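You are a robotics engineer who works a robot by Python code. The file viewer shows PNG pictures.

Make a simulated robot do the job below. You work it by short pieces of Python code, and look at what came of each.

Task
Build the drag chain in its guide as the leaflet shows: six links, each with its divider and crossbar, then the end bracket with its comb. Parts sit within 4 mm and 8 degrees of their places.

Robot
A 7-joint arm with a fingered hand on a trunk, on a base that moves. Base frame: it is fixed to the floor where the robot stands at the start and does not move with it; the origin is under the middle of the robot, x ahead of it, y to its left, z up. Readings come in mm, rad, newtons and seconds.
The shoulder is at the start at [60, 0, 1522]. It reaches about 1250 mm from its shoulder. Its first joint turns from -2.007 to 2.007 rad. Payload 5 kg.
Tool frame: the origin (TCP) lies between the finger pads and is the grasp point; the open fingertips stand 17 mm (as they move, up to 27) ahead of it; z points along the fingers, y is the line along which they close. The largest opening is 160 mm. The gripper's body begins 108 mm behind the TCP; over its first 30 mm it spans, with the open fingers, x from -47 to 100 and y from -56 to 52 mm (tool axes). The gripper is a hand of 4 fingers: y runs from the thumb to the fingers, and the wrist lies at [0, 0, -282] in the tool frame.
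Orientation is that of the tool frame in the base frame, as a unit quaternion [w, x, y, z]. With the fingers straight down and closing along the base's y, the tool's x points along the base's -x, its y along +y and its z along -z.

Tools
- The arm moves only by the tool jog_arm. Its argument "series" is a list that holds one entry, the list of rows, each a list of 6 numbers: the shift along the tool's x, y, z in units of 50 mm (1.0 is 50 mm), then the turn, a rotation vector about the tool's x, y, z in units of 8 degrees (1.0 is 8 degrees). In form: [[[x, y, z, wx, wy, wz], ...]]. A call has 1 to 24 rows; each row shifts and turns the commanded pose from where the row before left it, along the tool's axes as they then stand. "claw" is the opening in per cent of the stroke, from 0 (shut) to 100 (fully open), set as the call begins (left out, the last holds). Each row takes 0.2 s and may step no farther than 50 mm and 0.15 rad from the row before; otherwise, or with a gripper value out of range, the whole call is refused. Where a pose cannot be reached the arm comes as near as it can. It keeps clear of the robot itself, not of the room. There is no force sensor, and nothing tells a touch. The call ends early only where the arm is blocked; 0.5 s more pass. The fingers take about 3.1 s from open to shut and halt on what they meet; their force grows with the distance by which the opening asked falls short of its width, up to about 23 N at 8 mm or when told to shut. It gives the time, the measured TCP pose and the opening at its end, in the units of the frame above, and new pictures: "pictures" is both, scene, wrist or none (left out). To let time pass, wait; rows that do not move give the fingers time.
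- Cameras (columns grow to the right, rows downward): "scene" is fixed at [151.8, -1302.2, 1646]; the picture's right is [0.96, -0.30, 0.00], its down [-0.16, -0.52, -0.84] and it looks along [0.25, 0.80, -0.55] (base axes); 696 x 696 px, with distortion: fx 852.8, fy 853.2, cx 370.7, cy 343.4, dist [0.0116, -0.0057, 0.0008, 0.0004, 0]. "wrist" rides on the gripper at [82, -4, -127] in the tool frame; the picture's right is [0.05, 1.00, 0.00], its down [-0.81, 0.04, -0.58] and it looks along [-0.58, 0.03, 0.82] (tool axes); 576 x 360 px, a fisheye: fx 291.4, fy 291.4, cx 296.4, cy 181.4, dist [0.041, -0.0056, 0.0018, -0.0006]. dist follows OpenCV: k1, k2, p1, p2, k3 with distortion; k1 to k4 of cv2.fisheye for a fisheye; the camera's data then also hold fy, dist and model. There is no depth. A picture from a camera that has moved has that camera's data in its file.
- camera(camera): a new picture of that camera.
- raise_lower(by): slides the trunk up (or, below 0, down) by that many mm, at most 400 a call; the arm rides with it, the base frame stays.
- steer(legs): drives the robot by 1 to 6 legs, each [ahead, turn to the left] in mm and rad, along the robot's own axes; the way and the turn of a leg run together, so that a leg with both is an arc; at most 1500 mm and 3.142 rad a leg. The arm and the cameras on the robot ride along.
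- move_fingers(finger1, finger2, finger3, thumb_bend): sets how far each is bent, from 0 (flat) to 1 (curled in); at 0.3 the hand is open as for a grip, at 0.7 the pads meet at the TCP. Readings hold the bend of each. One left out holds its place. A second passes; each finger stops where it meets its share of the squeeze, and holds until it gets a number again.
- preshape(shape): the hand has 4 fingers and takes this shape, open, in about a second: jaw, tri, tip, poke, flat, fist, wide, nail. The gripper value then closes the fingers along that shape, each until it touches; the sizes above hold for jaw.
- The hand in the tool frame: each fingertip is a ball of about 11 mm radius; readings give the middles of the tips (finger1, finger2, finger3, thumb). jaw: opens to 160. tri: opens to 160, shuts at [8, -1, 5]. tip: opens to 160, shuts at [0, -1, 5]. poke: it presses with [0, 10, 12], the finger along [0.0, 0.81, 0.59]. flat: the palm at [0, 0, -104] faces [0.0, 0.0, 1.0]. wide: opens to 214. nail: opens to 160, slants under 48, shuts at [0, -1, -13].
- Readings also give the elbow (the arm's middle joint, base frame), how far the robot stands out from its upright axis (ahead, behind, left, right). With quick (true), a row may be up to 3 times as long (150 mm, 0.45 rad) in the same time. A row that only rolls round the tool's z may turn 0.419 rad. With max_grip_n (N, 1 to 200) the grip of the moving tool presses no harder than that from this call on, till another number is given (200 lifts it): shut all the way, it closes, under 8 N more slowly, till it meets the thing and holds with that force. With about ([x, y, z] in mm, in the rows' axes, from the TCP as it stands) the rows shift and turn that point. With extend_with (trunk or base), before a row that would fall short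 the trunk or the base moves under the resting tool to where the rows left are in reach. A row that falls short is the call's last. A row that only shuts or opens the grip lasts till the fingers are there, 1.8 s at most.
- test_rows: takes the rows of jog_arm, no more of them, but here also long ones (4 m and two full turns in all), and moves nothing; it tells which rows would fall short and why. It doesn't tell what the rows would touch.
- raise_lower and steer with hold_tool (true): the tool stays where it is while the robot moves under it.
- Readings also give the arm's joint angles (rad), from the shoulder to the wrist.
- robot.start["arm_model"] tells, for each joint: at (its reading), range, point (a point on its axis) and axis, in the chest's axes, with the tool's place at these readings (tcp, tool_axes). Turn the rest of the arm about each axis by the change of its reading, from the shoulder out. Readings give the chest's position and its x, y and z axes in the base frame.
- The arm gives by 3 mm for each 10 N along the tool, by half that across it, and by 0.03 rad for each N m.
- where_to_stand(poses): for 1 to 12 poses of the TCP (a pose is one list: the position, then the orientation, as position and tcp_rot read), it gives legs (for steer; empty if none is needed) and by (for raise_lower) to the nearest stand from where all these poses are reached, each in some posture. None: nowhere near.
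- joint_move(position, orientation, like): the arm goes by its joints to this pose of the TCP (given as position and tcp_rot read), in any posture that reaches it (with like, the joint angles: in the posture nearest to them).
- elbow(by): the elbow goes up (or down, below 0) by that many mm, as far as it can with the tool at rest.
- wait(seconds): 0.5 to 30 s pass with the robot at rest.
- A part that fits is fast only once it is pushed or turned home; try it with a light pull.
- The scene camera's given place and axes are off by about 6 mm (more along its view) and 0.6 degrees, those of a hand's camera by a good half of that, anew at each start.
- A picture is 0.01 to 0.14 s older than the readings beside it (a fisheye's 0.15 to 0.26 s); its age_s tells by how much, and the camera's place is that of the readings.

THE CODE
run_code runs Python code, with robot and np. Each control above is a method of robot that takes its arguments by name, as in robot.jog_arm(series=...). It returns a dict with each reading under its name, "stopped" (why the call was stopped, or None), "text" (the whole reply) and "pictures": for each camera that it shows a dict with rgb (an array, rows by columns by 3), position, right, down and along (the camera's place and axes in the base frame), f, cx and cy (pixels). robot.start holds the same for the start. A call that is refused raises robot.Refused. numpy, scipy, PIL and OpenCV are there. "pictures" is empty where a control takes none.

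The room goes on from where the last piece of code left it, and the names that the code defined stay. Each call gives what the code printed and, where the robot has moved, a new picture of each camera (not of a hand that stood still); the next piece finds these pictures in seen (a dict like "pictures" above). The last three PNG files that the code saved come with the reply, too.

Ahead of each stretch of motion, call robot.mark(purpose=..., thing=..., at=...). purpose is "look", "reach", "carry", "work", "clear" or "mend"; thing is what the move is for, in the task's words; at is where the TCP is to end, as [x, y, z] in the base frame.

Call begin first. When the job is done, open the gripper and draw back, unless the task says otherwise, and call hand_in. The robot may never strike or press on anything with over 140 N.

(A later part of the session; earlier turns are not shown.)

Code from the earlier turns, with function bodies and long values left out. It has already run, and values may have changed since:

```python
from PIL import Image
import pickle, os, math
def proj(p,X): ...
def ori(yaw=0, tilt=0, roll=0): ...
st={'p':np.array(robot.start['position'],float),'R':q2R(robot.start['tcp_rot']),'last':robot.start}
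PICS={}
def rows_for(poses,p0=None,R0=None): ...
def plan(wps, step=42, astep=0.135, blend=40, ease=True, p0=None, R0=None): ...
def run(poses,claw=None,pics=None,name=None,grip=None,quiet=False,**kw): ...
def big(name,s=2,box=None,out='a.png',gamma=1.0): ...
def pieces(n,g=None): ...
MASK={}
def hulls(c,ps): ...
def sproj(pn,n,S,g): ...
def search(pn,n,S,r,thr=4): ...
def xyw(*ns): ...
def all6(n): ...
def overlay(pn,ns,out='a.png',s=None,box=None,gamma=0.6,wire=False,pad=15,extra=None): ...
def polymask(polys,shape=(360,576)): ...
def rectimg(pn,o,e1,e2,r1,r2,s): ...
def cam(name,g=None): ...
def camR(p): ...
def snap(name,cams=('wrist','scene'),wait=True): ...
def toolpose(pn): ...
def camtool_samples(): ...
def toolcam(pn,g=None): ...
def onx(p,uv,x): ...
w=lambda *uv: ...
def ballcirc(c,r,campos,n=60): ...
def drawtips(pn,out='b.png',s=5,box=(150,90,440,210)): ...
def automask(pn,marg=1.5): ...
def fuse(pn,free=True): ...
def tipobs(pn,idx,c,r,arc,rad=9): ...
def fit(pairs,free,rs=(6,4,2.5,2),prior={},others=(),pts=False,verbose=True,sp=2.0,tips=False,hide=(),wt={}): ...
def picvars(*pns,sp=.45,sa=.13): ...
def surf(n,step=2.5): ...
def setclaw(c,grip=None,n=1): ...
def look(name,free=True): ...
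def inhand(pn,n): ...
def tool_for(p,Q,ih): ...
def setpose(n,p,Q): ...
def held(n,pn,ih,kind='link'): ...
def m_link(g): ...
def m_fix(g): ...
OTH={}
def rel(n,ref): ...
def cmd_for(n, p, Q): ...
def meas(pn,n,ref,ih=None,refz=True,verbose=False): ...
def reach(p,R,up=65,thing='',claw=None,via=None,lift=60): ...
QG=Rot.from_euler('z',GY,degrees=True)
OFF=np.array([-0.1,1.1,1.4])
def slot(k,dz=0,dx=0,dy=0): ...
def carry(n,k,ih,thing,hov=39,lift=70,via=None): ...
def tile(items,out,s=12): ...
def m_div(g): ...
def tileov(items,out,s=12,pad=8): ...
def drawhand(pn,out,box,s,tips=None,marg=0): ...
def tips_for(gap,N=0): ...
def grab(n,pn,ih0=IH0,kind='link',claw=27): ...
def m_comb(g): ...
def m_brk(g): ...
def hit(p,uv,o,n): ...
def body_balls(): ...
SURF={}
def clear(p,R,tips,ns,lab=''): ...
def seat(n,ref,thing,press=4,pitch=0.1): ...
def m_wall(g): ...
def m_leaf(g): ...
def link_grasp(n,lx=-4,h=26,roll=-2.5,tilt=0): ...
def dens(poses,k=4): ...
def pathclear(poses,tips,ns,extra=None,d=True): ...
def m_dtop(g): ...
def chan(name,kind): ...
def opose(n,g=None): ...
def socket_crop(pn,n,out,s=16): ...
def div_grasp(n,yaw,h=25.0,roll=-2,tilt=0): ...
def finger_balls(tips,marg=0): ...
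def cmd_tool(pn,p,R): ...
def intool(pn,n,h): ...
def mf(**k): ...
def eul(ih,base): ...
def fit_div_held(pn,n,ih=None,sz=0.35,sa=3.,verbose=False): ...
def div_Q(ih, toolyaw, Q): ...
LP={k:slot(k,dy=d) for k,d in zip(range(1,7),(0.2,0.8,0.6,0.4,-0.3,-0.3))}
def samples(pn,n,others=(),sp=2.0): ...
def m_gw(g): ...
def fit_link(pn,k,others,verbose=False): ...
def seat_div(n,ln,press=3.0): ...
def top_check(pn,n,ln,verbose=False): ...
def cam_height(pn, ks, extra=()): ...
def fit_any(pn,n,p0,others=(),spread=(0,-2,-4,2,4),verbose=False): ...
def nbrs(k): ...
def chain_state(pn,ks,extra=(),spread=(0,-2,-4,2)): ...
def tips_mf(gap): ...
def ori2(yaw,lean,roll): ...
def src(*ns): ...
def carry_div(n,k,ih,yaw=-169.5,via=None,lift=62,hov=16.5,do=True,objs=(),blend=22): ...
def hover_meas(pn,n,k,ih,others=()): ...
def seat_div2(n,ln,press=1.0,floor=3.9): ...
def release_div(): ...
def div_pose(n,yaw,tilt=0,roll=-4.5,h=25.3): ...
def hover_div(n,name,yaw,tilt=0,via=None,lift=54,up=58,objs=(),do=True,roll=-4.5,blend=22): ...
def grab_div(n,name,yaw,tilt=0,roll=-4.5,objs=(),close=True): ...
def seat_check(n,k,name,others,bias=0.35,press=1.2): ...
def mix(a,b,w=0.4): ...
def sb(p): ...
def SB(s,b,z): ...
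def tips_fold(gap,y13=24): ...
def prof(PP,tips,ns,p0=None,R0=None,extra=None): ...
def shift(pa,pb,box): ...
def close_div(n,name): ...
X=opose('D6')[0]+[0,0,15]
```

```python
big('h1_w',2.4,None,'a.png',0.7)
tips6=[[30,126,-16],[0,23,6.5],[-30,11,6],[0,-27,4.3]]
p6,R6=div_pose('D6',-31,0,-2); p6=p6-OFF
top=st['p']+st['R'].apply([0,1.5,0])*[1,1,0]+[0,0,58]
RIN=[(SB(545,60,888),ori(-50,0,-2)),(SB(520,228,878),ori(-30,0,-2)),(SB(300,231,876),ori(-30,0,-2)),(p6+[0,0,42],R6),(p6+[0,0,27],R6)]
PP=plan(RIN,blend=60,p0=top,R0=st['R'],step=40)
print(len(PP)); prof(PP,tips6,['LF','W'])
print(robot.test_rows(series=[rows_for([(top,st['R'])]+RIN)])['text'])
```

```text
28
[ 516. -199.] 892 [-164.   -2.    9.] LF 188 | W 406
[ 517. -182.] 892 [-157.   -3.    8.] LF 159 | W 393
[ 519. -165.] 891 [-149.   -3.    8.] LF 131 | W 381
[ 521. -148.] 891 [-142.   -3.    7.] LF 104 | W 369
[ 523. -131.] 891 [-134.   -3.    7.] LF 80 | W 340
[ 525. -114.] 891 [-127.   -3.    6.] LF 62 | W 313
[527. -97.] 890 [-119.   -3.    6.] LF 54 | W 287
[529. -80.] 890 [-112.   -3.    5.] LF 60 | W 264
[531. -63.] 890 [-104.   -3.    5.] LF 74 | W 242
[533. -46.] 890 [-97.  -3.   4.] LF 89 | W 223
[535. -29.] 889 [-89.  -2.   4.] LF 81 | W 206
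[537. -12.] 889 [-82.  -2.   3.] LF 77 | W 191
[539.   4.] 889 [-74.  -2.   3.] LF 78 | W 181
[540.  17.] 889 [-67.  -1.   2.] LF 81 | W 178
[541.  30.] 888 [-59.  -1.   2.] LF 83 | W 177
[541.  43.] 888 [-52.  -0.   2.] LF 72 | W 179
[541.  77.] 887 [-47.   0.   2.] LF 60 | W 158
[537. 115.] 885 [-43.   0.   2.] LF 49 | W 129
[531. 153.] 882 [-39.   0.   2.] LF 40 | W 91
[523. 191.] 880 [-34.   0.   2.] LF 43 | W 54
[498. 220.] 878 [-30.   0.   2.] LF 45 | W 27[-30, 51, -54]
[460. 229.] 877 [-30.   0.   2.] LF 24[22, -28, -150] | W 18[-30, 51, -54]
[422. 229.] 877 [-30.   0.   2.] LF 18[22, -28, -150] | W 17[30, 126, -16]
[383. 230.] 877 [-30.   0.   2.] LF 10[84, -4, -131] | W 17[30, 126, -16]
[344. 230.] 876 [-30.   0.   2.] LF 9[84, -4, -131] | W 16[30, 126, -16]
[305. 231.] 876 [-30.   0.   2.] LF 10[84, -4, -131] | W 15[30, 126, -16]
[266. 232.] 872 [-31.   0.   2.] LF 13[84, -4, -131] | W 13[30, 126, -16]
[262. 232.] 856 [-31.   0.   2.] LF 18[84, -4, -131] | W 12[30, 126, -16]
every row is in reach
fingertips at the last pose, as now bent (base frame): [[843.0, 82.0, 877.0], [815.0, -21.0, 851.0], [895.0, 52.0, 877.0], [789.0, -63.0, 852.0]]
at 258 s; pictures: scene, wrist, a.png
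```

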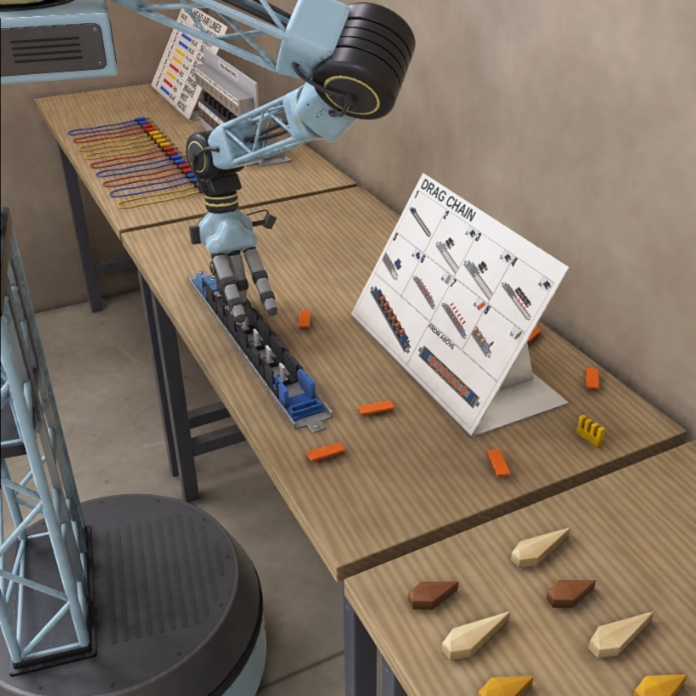

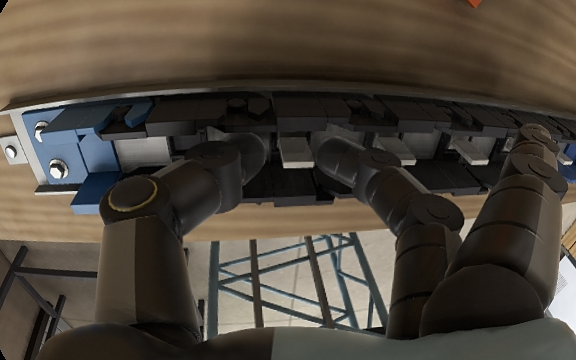

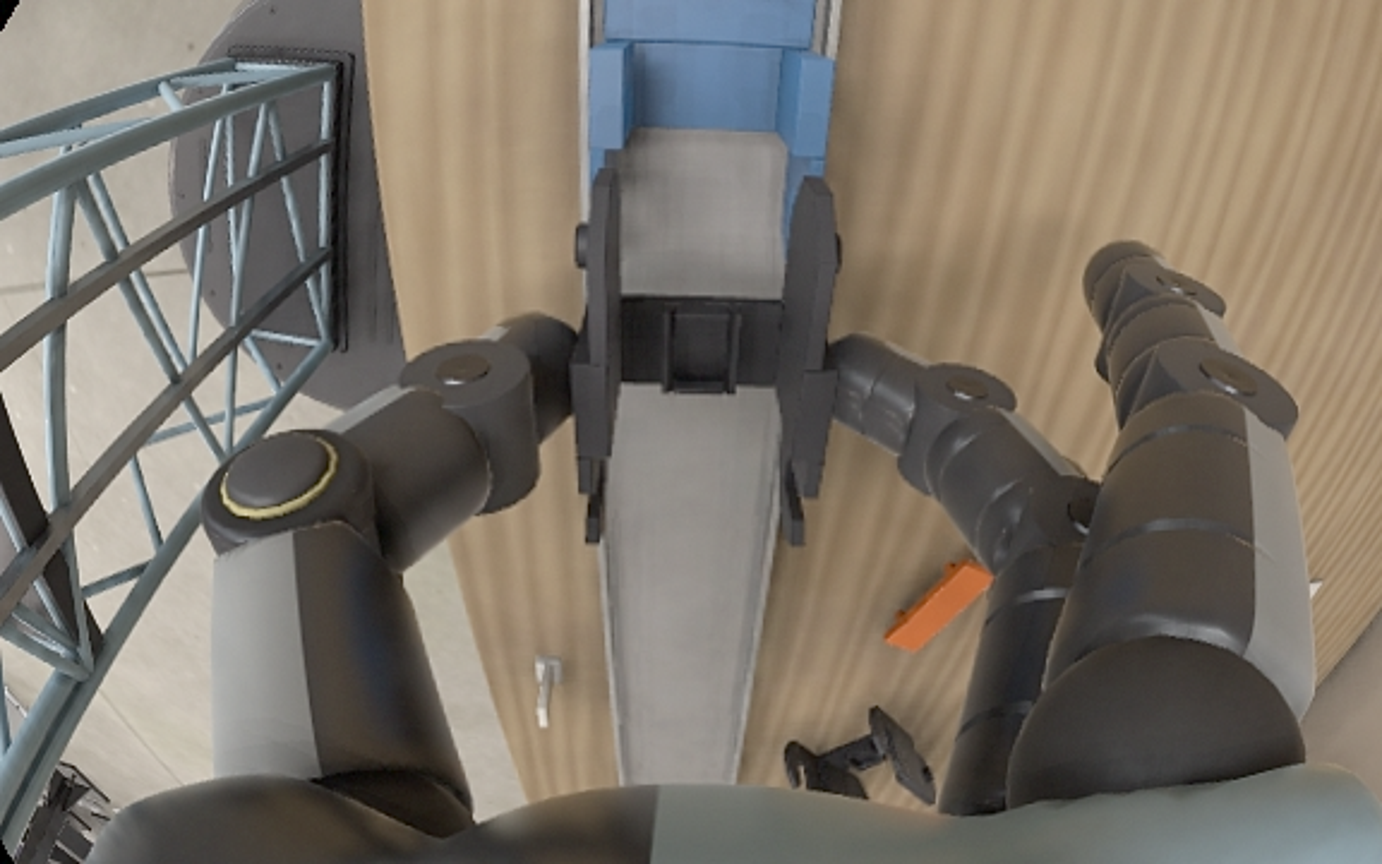

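```python
def mincl(p,R,tips,ns=('LF','W')):
    B=finger_balls(tips)+body_balls(); C=np.array([b[0] for b in B]); r=np.array([b[1] for b in B]); X=p+R.apply(C)
    return [ (SURF[n].query(X)[0]-r).min() for n in ns]
res=[]
for z in(858,866,876):
  for yaw in(-24,-30,-36):
    for t in(0,-2,-4):
      for ro in(0,-2,-4):
        for b in(228,232,236):
            m=np.min([mincl(SB(s,b,z),ori(yaw,t,ro),tips6) for s in(400,365,340,315,285)],axis=0); res.append((m.min().round(1),z,yaw,t,ro,b,m.round(1)))
res.sort(key=lambda x:-x[0])
for r in res[:8]: print(r)
res=[]
for t in(0,-2,-4):
    for ro in(0,-2,-4):
        p,R=div_pose('D6',-31,t,ro); print(t,ro,np.round(mincl(p,R,tips6),1),np.round(mincl(p+[0,0,27],R,tips6),1))
```

```text
(np.float64(12.9), 866, -30, -4, -4, 228, array([12.9, 14.4]))
(np.float64(12.5), 876, -30, 0, 0, 232, array([13.1, 12.5]))
(np.float64(12.4), 866, -30, -2, -4, 232, array([12.4, 14.5]))
(np.float64(12.3), 866, -30, 0, 0, 232, array([12.3, 12.5]))
(np.float64(11.5), 858, -30, -2, -2, 232, array([12.5, 11.5]))
(np.float64(11.5), 866, -30, -2, -2, 232, array([14.3, 11.5]))
(np.float64(11.5), 876, -30, -2, -2, 232, array([12.2, 11.5]))
(np.float64(11.4), 866, -24, -2, -4, 236, array([11.4, 11.6]))
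0 0 [13.  11.8] [18.2 11.8]
0 -2 [13.1 12.3] [17.8 12.3]
0 -4 [10.5 12.9] [17.9 12.9]
-2 0 [18.3  5. ] [23.4  5. ]
-2 -2 [18.3 11.6] [22.2 11.6]
-2 -4 [16.3 12.1] [19.7 12.1]
-4 0 [20.9 -2.5] [26.7 -2.5]
-4 -2 [20.2  4.2] [24.1  4.2]
-4 -4 [19.6 10.9] [21.5 10.9]
at 258 s; pictures: none, as the robot has not moved
```

```python
robot.mark(purpose='clear',thing='divider',at=top.tolist())
d=st['R'].apply([0,1.5,0])*[1,1,0]
run([(st['p']+d+[0,0,5],st['R']),(st['p']+d+[0,0,30],st['R']),(top,st['R'])])
p6,R6=div_pose('D6',-31,-2,-4); p6=p6-OFF
robot.mark(purpose='reach',thing='divider',at=p6.tolist())
mf(finger3=0.92)
RIN=[(SB(545,60,888),ori(-50,0,-4)),(SB(535,205,872),ori(-30,-2,-4)),(SB(480,231,866),ori(-30,-2,-4))]
PP=plan(RIN,blend=50,step=40,astep=0.145)
print(len(PP),np.min([mincl(p,R,tips6) for p,R in PP],axis=0))
run(PP); look('m6'); print(st['last']['bend'],st['last']['fingertips'],st['last']['elbow'])
overlay('m6_w',['LF','D6','B6'],'a.png',s=2.4,box=(0,0,576,360),wire=True)
```

```text
t 259.2 pos [324.1 127.9 893.2] err [0.84 1.37 1.08] rot err(deg, base) [ 0.18  0.08 -0.08] gap 142.3 stopped None
bend [0.0, 0.64, 0.33, 0.63] tips [[29.9, 126.1, -15.9], [0.3, 22.9, 6.1], [-30.3, 81.4, 10.7], [0.7, -27.4, 3.8]] t 260.5
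21 [37.92 15.6 ]
t 266.8 pos [761.8 175.9 864.9] err [ 0.27  2.29 -1.1 ] rot err(deg, base) [-0.07  0.28 -0.08] gap 142.5 stopped None
[0.0, 0.64, 0.92, 0.63] [[29.9, 126.1, -15.9], [0.3, 22.9, 6.1], [-30.2, -23.3, -35.1], [0.7, -27.4, 3.8]] [552.1, 90.9, 1553.5]
at 267 s; pictures: scene, wrist, a.png
```

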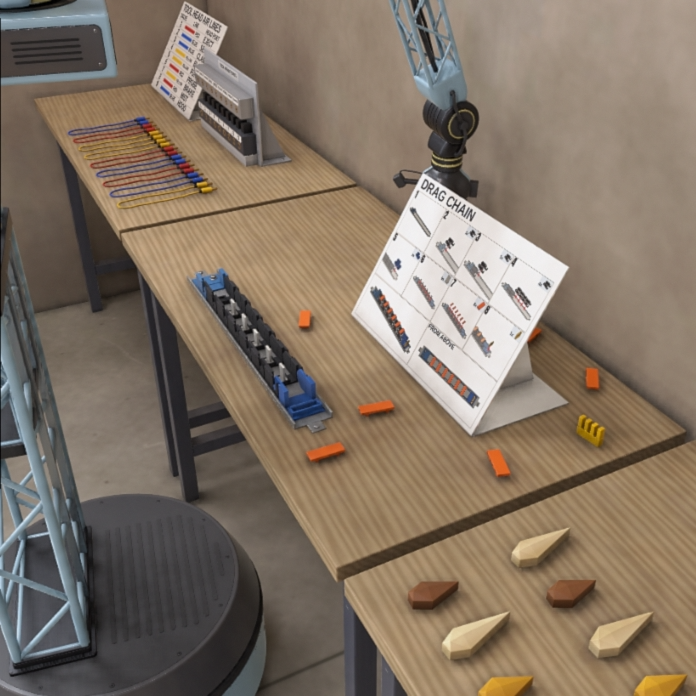

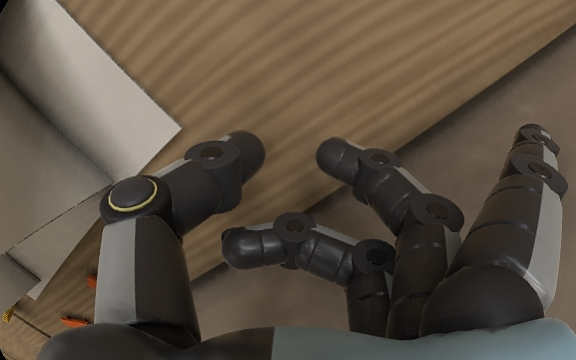

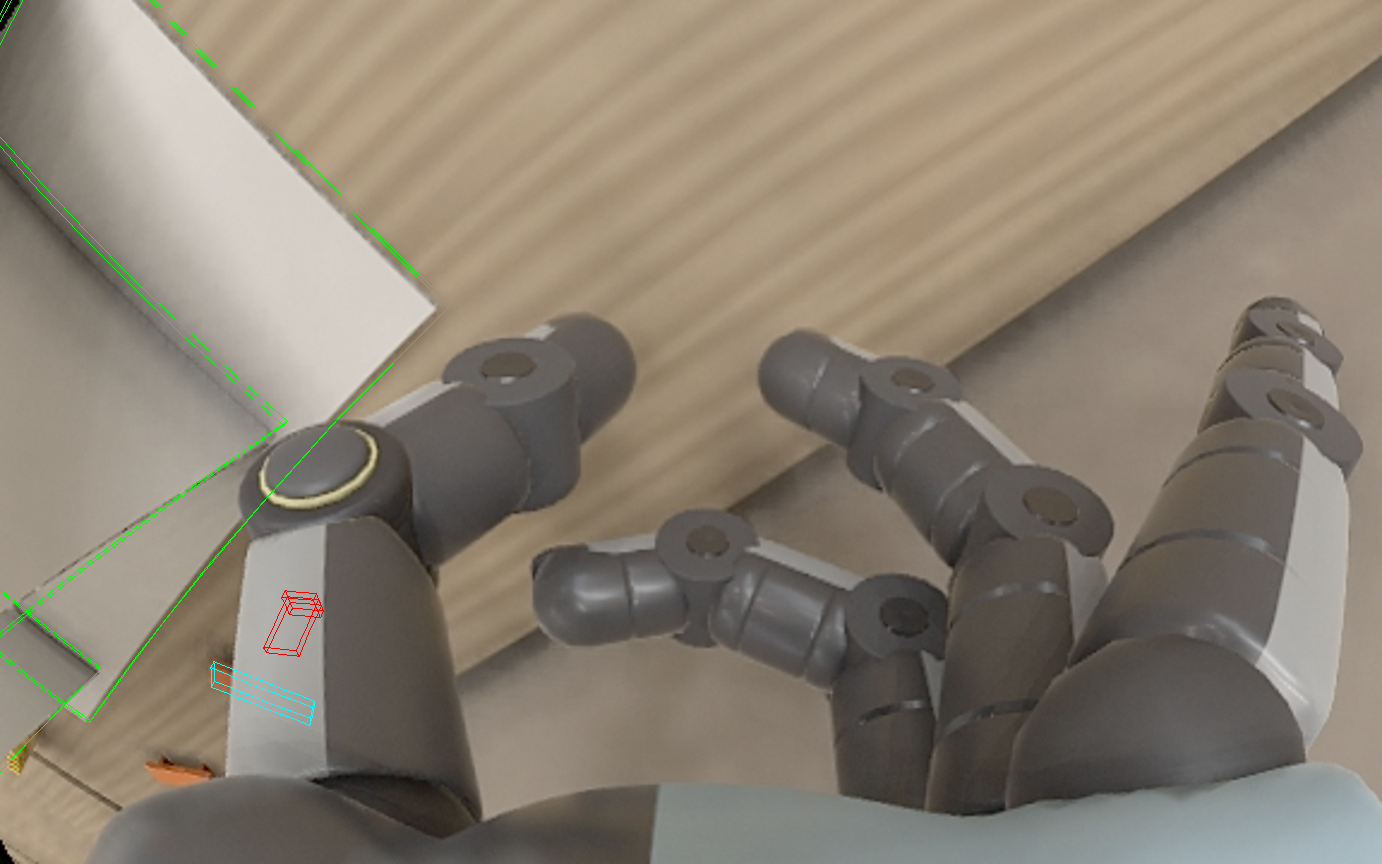

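```python
PP=plan([(SB(300,232,866),ori(-30,-2,-4)),(p6+[0,0,34],R6),(p6+[0,0,27],R6)],step=26,blend=15)
print(len(PP),np.min([mincl(p,R,tips6) for p,R in dens(PP,2)],axis=0))
robot.mark(purpose='reach',thing='divider',at=p6.tolist())
run(PP); look('d6'); print(st['last']['elbow'])
MASK['d6_w'][:]=False; MASK['d6_w'][318:]=True
OTH[('d6_w','D6')]=(); fit([('d6_w','D6'),('d6_w','D6t')],xyw('D6'),rs=(8,6,4,3,2,1.5),sp=0.7)
tileov([('d6_w','D6'),('d6_w','D6t')],'a.png',s=10,pad=14)
```

```text
10 [10.78 12.3 ]
t 269.8 pos [804.1 -41.3 857. ] err [ 1.44 -0.11  0.6 ] rot err(deg, base) [-0.06  0.32  0.08] gap 142.5 stopped None
[556.3, -71.6, 1528.4]
n 256 med 0.21 D6.x=802.32(0.04) D6.y=-42.33(0.04) D6.yaw=57.14(0.48)
at 270 s; pictures: scene, wrist, a.png
```

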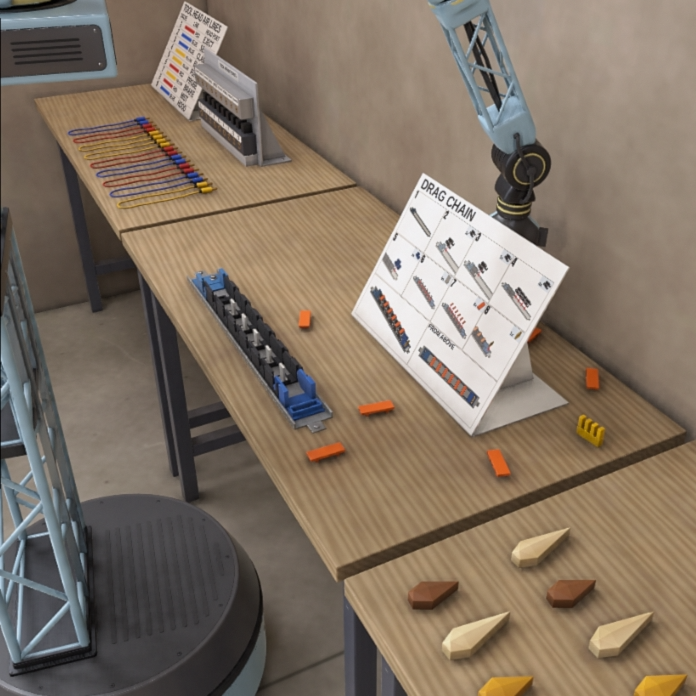

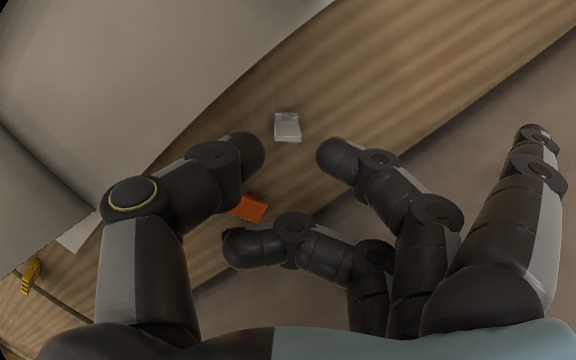

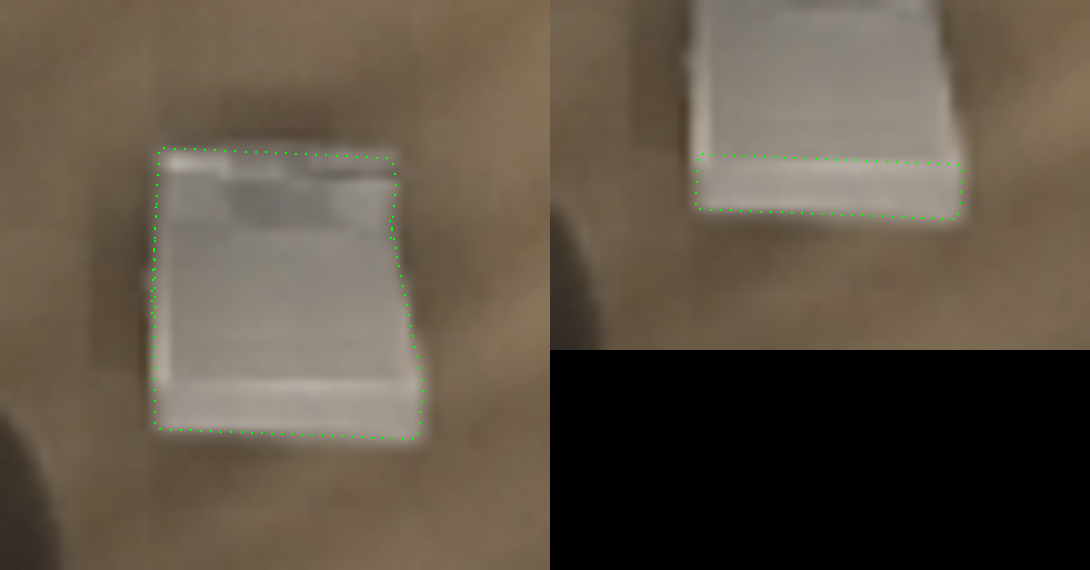

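```python
def grab_div(n,name,yaw,tilt=0,roll=-4.5,objs=()):
    pn=name+'_w'; p,R=div_pose(n,yaw,tilt,roll)
    pc,Rc=cmd_tool(pn,p,R); pc=pc+Rc.apply([-0.2,0,0])
    robot.mark(purpose='reach',thing='divider',at=pc.tolist())
    run([(pc+[0,0,16],Rc),(pc+[0,0,6],Rc),(pc,Rc)]); look(name+'b'); pn=name+'b_w'
    fit([(pn,n),(pn,n+'t')],xyw(n),rs=(3,2,1.5),sp=0.7); e=intool(pn,n,25.3); print('in tool',e)
    if abs(e[0])>1.0 or abs(e[1])>1.8:
        print('off centre, not closing'); return None
    return close_div(n,name)
p,R=div_pose('D6',-31,-2,-3.5); m=mincl(p,R,tips6); print(m)
assert min(m)>7
ih=grab_div('D6','d6',-31,-2,-3.5); print(st['last']['bend'],st['last']['fingertips'])
```

```text
[np.float64(16.66636531903687), np.float64(9.632419514285655)]
t 271.3 pos [802.1 -43.4 830.8] err [ 0.27 -0.86  0.03] rot err(deg, base) [-0.09  0.32 -0.24] gap 142.5 stopped None
n 293 med 0.24 D6.x=802.18(0.04) D6.y=-42.32(0.03) D6.yaw=56.96(0.43)
in tool [-0.02  0.22  5.41]
bend [0.0, 0.67, 0.92, 0.67] tips [[29.9, 126.1, -15.9], [0.1, 15.6, 7.5], [-30.2, -23.3, -35.1], [0.1, -18.9, 4.6]] t 273.0
n 193 med 0.37 D6.x=801.96(0.05) D6.y=-42.94(0.06) D6.yaw=59.02(0.58)
in hand top [ 0.06 -0.07  1.49]
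[0.0, 0.67, 0.92, 0.67] [[29.9, 126.1, -15.9], [0.1, 15.6, 7.5], [-30.2, -23.3, -35.1], [0.1, -18.9, 4.6]]
at 273 s; pictures: scene, wrist, a.png
```

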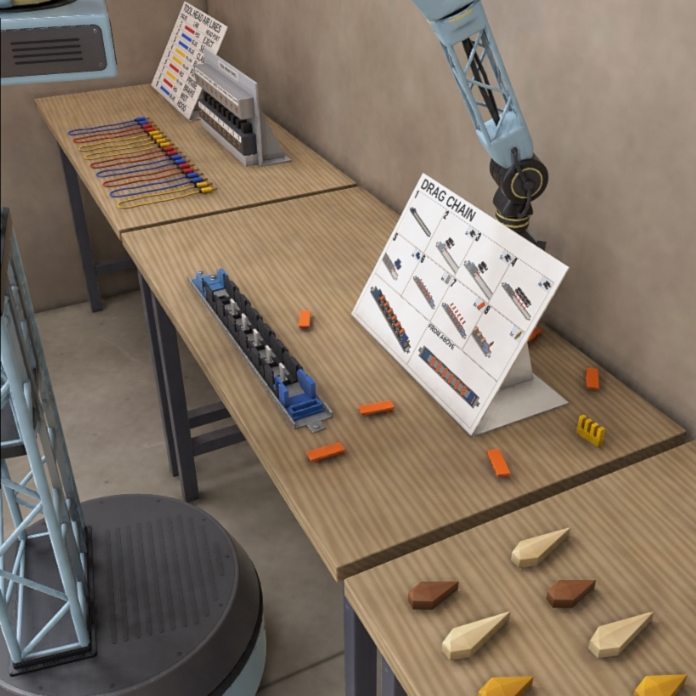

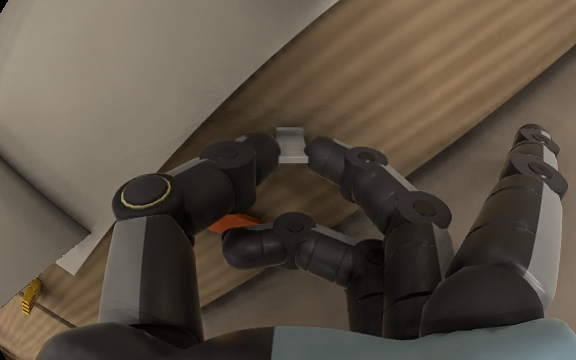

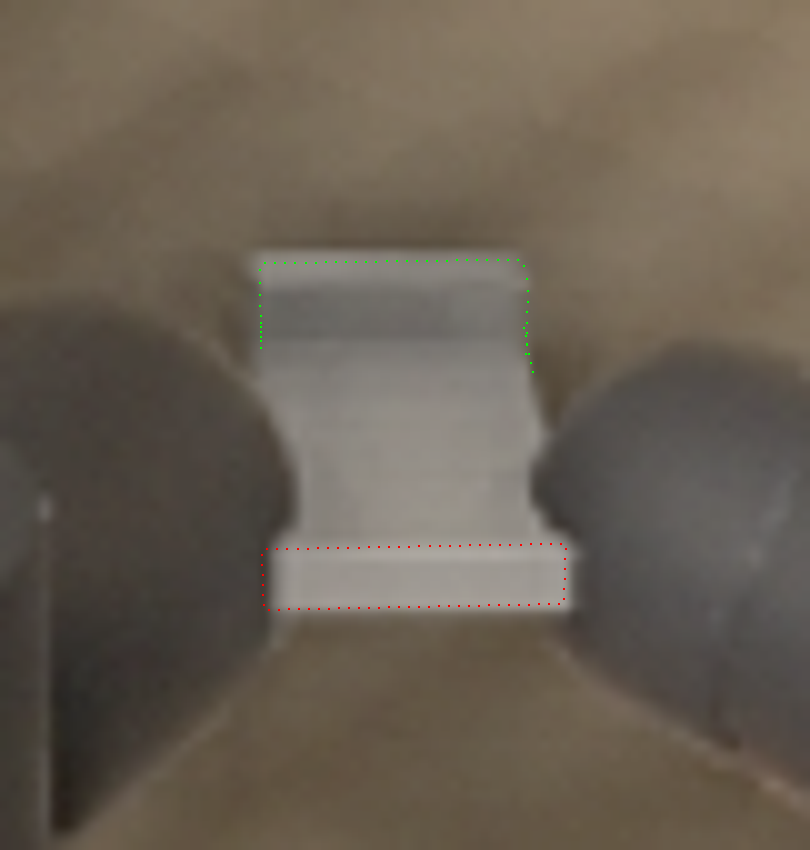

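```python
for j in robot.start['arm_model']['joints'] if 'joints' in robot.start['arm_model'] else robot.start['arm_model']: print(j)
ihu=mix(ih,fit_div_held('d6c_w','D6',ih),0.4)
_fb=finger_balls
def finger_balls(tips,marg=0):
    out=_fb(tips,marg); tips=np.array(tips,float)
    for i in(0,2):
        t=tips[i]
        if t[1]<0 and t[2]<-15:
            ch=[(t,11),(np.array([t[0],2,-30.]),13),(np.array([t[0],42,-53.]),15),(np.array([t[0],45,-105.]),16)]; o=[]
            for (a,ra),(b,rb) in zip(ch[:-1],ch[1:]):
                for u in np.linspace(0,1,7): o.append((a+(b-a)*u,ra+(rb-ra)*u+marg))
            out[21*i:21*i+21]=o
    return out
tips=st['last']['fingertips']; s0,b0=sb(st['p'])
Q=div_Q(ihu,10.5,QG); P,R=tool_for(LP[1]+[0,0,16.5],Q,ihu); P=P-OFF
W=[(SB(s0,b0+0.5,868),st['R']),(SB(300,232,866),ori(-30,-2,-4)),(SB(480,231,866),ori(-30,-2,-4)),(SB(540,200,872),ori(-28,-2,-4))]
PA=plan(W,blend=25,step=27,ease=False)
PB=plan([(SB(560,40,890),ori(-10,0,-4)),(P+[0,0,46],R),(P+[0,0,12],R)],p0=PA[-1][0],R0=PA[-1][1],blend=25,step=44,ease=False)+[(P+[0,0,4],R),(P,R)]
PP=[(st['p']+[0,0,8],st['R'])]+PA+PB
print(len(PP)); prof(PP,tips,['LF','W'])
ex=[(ihu[0]+ihu[1].apply([dx,0,3]),6.) for dx in(-4,4)]
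pathclear(PP,tips,['L1','L2','F2','D5','B1'],extra=ex)
t2=[tips[0],[0,23,6.5],tips[2],[0,-27,4.3]]
clear(P+OFF-[0,0,12.6],R,t2,['L1','L2','F2','D5'],'seated,open')
print(robot.test_rows(series=[rows_for(PP[::2]+[PP[-1]])])['text'])
```

```text
at
range
point
axis
slides
tcp
tool_axes
D6 inhand foot [-0.27 -2.13 30.57] top [0.03 0.36 1.37] ang [0.39 4.88] [0.6  4.88]
26
[260. 231.] 839 [-33.   2.   4.] LF 20[84, -4, -131] | W 10[30, 126, -16]
[261. 231.] 857 [-33.   2.   4.] LF 21[84, -4, -131] | W 9[30, 126, -16]
[283. 232.] 867 [-31.   2.   4.] LF 13[84, -4, -131] | W 12[30, 126, -16]
[309. 232.] 866 [-30.   2.   4.] LF 12[84, -4, -131] | W 14[30, 126, -16]
[336. 232.] 866 [-30.   2.   4.] LF 15[84, -4, -131] | W 15[30, 126, -16]
[362. 232.] 866 [-30.   2.   4.] LF 15[84, -4, -131] | W 15[30, 126, -16]
[389. 232.] 866 [-30.   2.   4.] LF 15[84, -4, -131] | W 15[30, 126, -16]
[415. 231.] 866 [-30.   2.   4.] LF 26[22, -28, -150] | W 15[30, 126, -16]
[441. 231.] 866 [-30.   2.   4.] LF 25[22, -28, -150] | W 15[30, 126, -16]
[468. 230.] 866 [-30.   2.   4.] LF 31 | W 20[0, 0, -282]
[493. 224.] 867 [-29.   2.   4.] LF 41 | W 26[0, 0, -282]
[517. 212.] 870 [-29.   2.   4.] LF 53 | W 37
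[540. 200.] 872 [-28.   2.   4.] LF 60 | W 49
[545. 160.] 876 [-24.   2.   4.] LF 49 | W 89
[550. 121.] 881 [-19.   1.   4.] LF 51 | W 129
[555.  81.] 885 [-15.   1.   4.] LF 63 | W 170
[559.  41.] 889 [-11.   0.   4.] LF 80 | W 210
[562.   1.] 891 [-7.  0.  4.] LF 101 | W 248
[565. -39.] 891 [-4.  0.  4.] LF 122 | W 286
[567. -79.] 892 [-1.  1.  4.] LF 146 | W 324
[ 569. -119.] 893 [2. 1. 4.] LF 174 | W 362
[ 572. -159.] 894 [5. 1. 4.] LF 203 | W 400
[ 574. -196.] 894 [9. 2. 4.] LF 230 | W 434
[ 575. -209.] 860 [9. 2. 4.] LF 225 | W 446
[ 575. -209.] 852 [9. 2. 4.] LF 222 | W 446
[ 575. -209.] 848 [9. 2. 4.] LF 221 | W 446
L1 5 (at [312. 186. 848.], ball [-1.  2. 28.]); L2 7 (at [312. 186. 848.], ball [  0. -19.   5.]); F2 15 (at [312. 186. 848.], ball [ 0. 16.  8.]); D5 18 (at [312. 186. 848.], ball [  0. -27. -10.]); B1 102 (at [441. 202. 892.], ball [  0. -19.   5.])
seated,open table [51.4 21.  53.2 17.8] L1:[63.5  7.5 16.  10.6] L2:[105.7  33.2  21.    5.4] F2:[38.7 11.1 24.8 35. ] D5:[128.1  65.7  40.7   6.7]
every row is in reach
fingertips at the last pose, as now bent (base frame): [[264.0, 305.0, 875.0], [310.0, 203.0, 843.0], [347.0, 167.0, 882.0], [315.0, 168.0, 844.0]]
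at 273 s; pictures: scene, wrist
```

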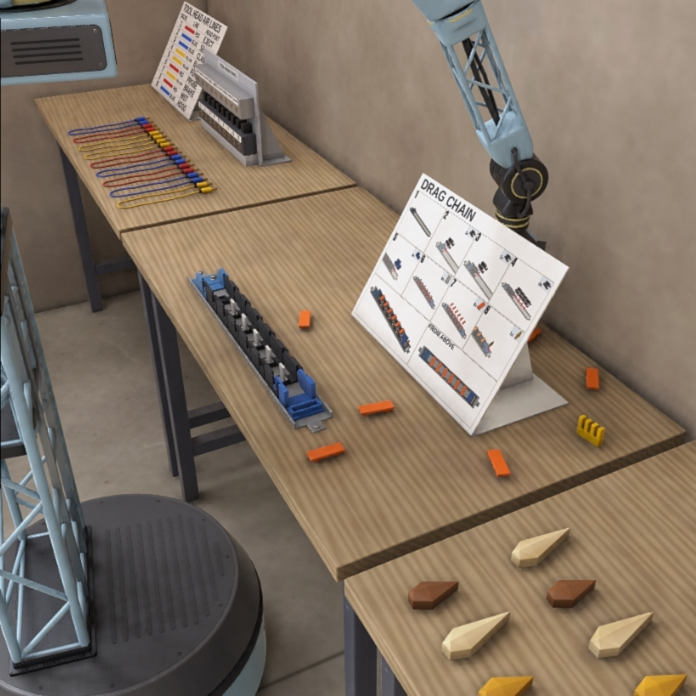

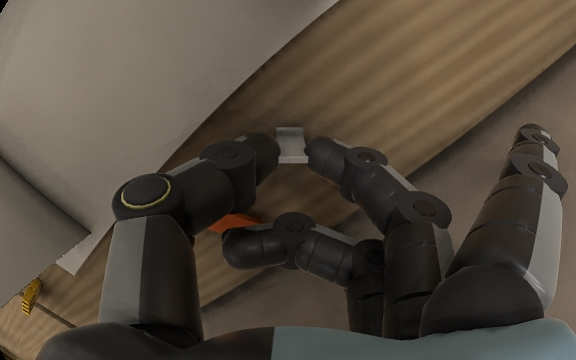

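```python
print(robot.start['arm_model']['range'])
PA=plan(W,blend=25,step=35,ease=False)
PB=plan([(SB(560,40,890),ori(-10,0,-4)),(P+[0,0,44],R)],p0=PA[-1][0],R0=PA[-1][1],blend=25,step=47,ease=False)+[(P+[0,0,26],R),(P+[0,0,8],R),(P,R)]
PP=[(st['p']+[0,0,10],st['R'])]+PA+PB
print(len(PP),np.min([mincl(p,R_,tips) for p,R_ in dens(PP,3)],axis=0))
assert len(PP)<=24
robot.mark(purpose='carry',thing='divider',at=(P-[0,0,12.6]).tolist())
run(PP); look('e6'); ih=hover_meas('e6_w','D6',1,ihu,('D5','D4'))
held('D6','e6_w',ihu,'dv'); print('if unmoved',*rel('D6','L1')); held('D6','e6_w',ih,'dv')
overlay('e6_w',['D6','D6t','L1'],'a.png',s=7,box=(210,70,380,230)); print(st['last']['fingertips'])
```

```text
[[-1.95477, 1.95477], [-0.31416, 2.70526], [-2.56563, 2.56563], [0.03491, 2.56563], [-2.86234, 2.86234], [-2.00713, 2.00713], [-3.00197, 3.00197]]
23 [11.17  9.38]
t 278.4 pos [312.  186.3 849. ] err [0.04 0.77 0.58] rot err(deg, base) [-0.34  0.34 -0.16] gap 133.9 stopped None
D6 inhand foot [-0.12 -2.27 30.41] top [0.03 0.71 1.26] ang [-0.24  5.83] [0.3  5.83]
link [311.26 186.57 802.6 ] vs LP [ 0.16 -0.51  0.  ] rel [ 0.94 -0.42 16.24] [178.17   2.03   1.48]
if unmoved [ 0.6   0.18 16.  ] [179.82   0.17   0.28]
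[[29.9, 126.1, -15.9], [0.1, 15.6, 7.5], [-30.2, -23.3, -35.1], [0.1, -18.9, 4.6]]
at 279 s; pictures: scene, wrist, a.png
```

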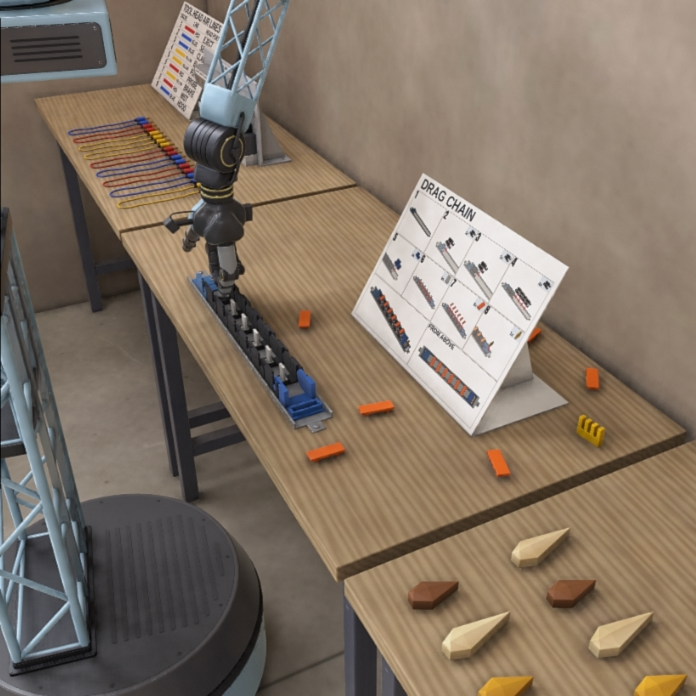

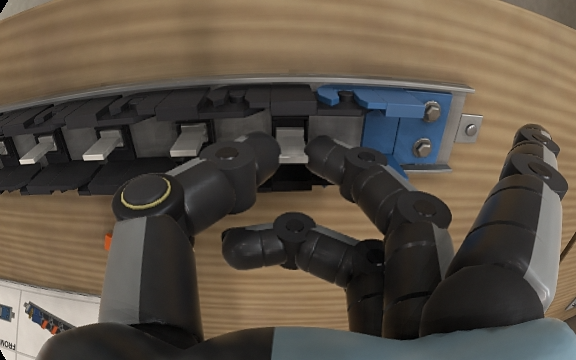

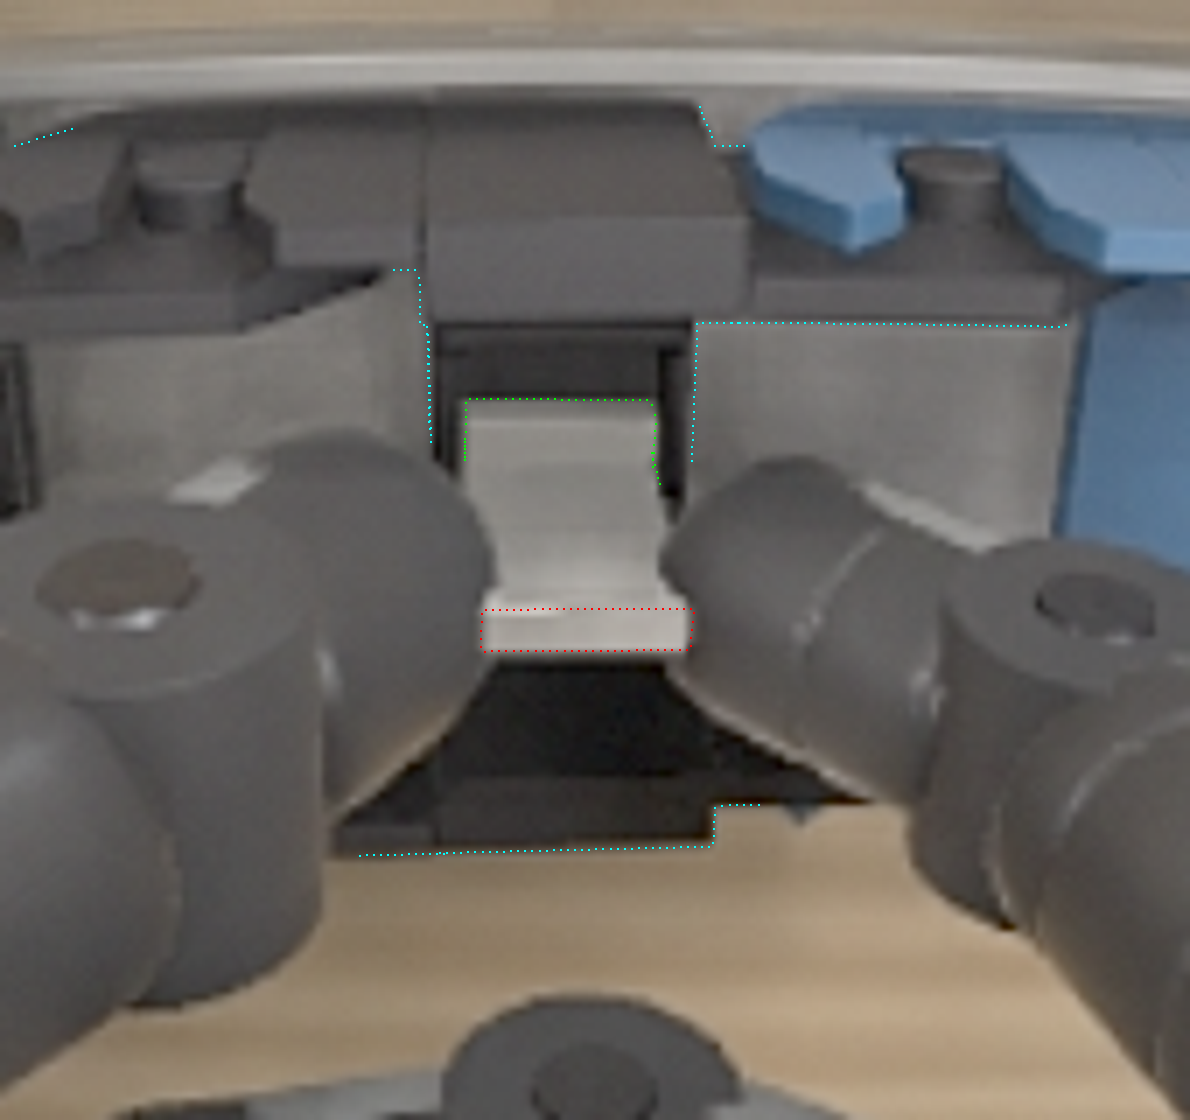

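```python
held('D6','e6_w',(np.array([ihu[0][0],ih[0][1],ihu[0][2]]),mix(ihu,ih,0.4)[1]),'dv'); print(rel('D6','L1'))
seat_check('D6',1,'e6b',('D5','D4'),bias=0,press=1.3)
```

```text
(array([ 0.94,  0.17, 15.98]), array([179.15,   0.91,   0.76]))
t 280.4 pos [310.6 187.2 836.3] err [-0.81  1.15  1.25] rot err(deg, base) [-0.23  0.44 -0.08] gap 135.3 stopped None
foot height by arm travel 2.6
link vs LP [-0.45 -1.25  0.  ]
score 0.99 top if seated: along -0.11 lateral 0.67 yaw -0.7; if centred, proud by 1.16 in tool [-0.38 -0.13  0.89]
at 281 s; pictures: scene, wrist, a.png
```

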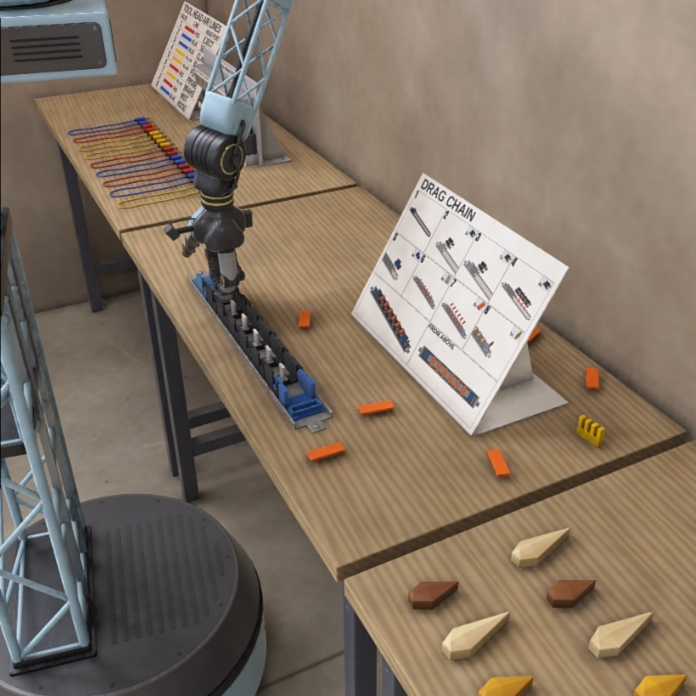

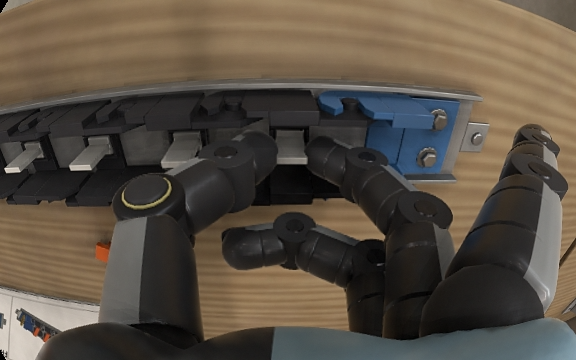

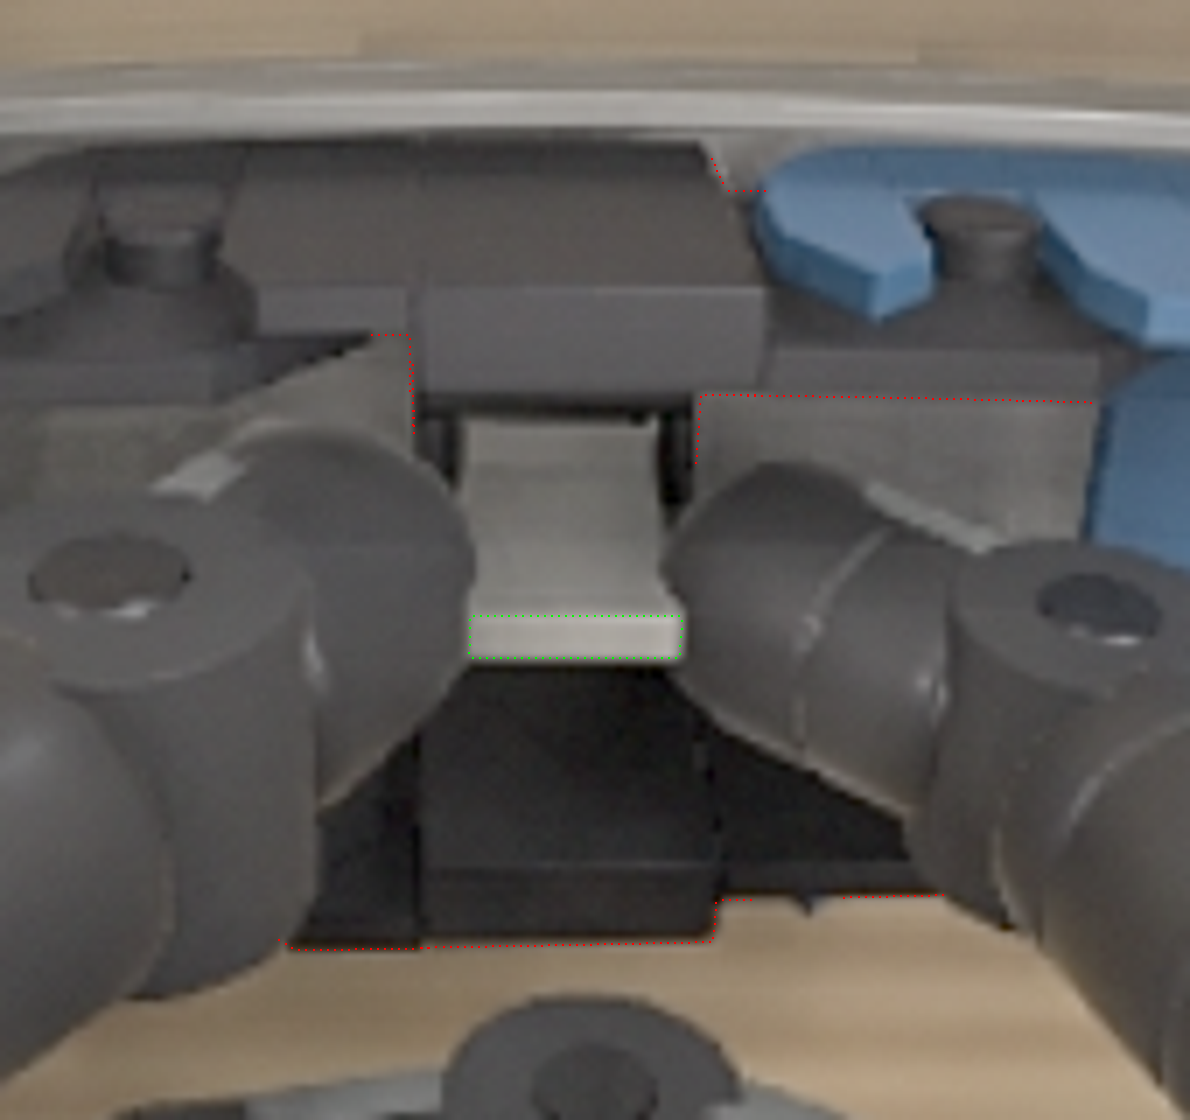

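```python
setpose('D6',LP[1]+[0,0,3.9],QG)
cands=[]
for k in PICS:
    if not k.endswith('_w'): continue
    c=cam(k)
    for n in('B1','B2','B3','B4','B5','B6'):
        p,Q=opose(n); d=p+[0,0,5]-c['position']
        if d@c['along']<=0: continue
        uv=proj(c,p+[0,0,5])[0]
        if not(25<uv[0]<550 and 10<uv[1]<305): continue
        if k in MASK and MASK[k][int(uv[1]),int(uv[0])]: continue
        D=np.linalg.norm(d); dl=Q.inv().apply(d/D)
        cands.append((abs(dl[0])/D*300,k,n,uv.round(),round(D),dl.round(2)))
cands.sort(key=lambda x:-x[0])
for c in cands[:14]: print(c)
seenk=set(); its=[]
for c in cands:
    if (c[1][:2],c[2]) in seenk: continue
    seenk.add((c[1][:2],c[2])); its.append((c[1],c[2]))
    if len(its)==6: break
tileov(its,'a.png',s=8,pad=12); print(its)
```

```text
(np.float64(0.9660149215300626), 'g5_w', 'B3', array([269., 243.]), 229, array([ 0.74, -0.02, -0.67]))
(np.float64(0.9484378265291875), 'r3_w', 'B1', array([446., 172.]), 220, array([ 0.7 , -0.16, -0.7 ]))
(np.float64(0.9382776281625533), 'k3b_w', 'B1', array([446., 171.]), 221, array([ 0.69, -0.16, -0.7 ]))
(np.float64(0.9317276174143598), 'd6b_w', 'B6', array([233., 220.]), 211, array([-0.65, -0.13, -0.75]))
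(np.float64(0.9187168895740603), 'r4_w', 'B1', array([488.,  97.]), 204, array([ 0.63,  0.09, -0.77]))
(np.float64(0.9150185638435515), 'g4_w', 'B4', array([325., 268.]), 260, array([ 0.79,  0.03, -0.61]))
(np.float64(0.8992626902787941), 'r7_w', 'B3', array([267., 268.]), 280, array([-0.84,  0.02, -0.54]))
(np.float64(0.8967513898098923), 'k4b_w', 'B1', array([485.,  97.]), 208, array([ 0.62,  0.09, -0.78]))
(np.float64(0.8963446460389637), 'k7b_w', 'B3', array([266., 268.]), 281, array([-0.84,  0.02, -0.54]))
(np.float64(0.8183983907433999), 'g6_w', 'B4', array([431., 135.]), 193, array([-0.53,  0.25, -0.81]))
(np.float64(0.7762697194621873), 'd6_w', 'B6', array([231., 197.]), 229, array([-0.59, -0.12, -0.8 ]))
(np.float64(0.772876869091863), 'e2c_w', 'B2', array([548.,  15.]), 283, array([-0.73, -0.31, -0.61]))
(np.float64(0.7712624992176185), 'e2b_w', 'B2', array([548.,  15.]), 283, array([-0.73, -0.31, -0.61]))
(np.float64(0.7709590105530013), 'd1b_w', 'B3', array([304., 231.]), 220, array([-0.56, -0.44, -0.7 ]))
[('g5_w', 'B3'), ('r3_w', 'B1'), ('k3b_w', 'B1'), ('d6b_w', 'B6'), ('r4_w', 'B1'), ('g4_w', 'B4')]
at 281 s; pictures: none, as the robot has not moved
```

```python
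def crop_obj(pn,n,w=44,h=26):
    uv=proj(cam(pn),opose(n)[0]+[0,0,6])[0]; return (pn,(int(uv[0]-w),int(uv[1]-h),int(uv[0]+w),int(uv[1]+h)))
def sheet(items,out,s=8,cols=2):
    ims=[big(pn,s,box,'t.png',0.6) for pn,box in items]; os.remove('t.png')
    W=max(i.width for i in ims); H=max(i.height for i in ims); im=Image.new('RGB',(W*cols,H*((len(ims)+cols-1)//cols)))
    for j,i in enumerate(ims): im.paste(i,(W*(j%cols),H*(j//cols)))
    im.save(out)
sheet([crop_obj(*x) for x in [('g5_w','B3'),('g4_w','B4'),('r7_w','B3'),('m6_w','B5'),('d4c_w','B1'),('r3_w','B1')]],'c.png')
```

```text
at 281 s; pictures: c.png
```

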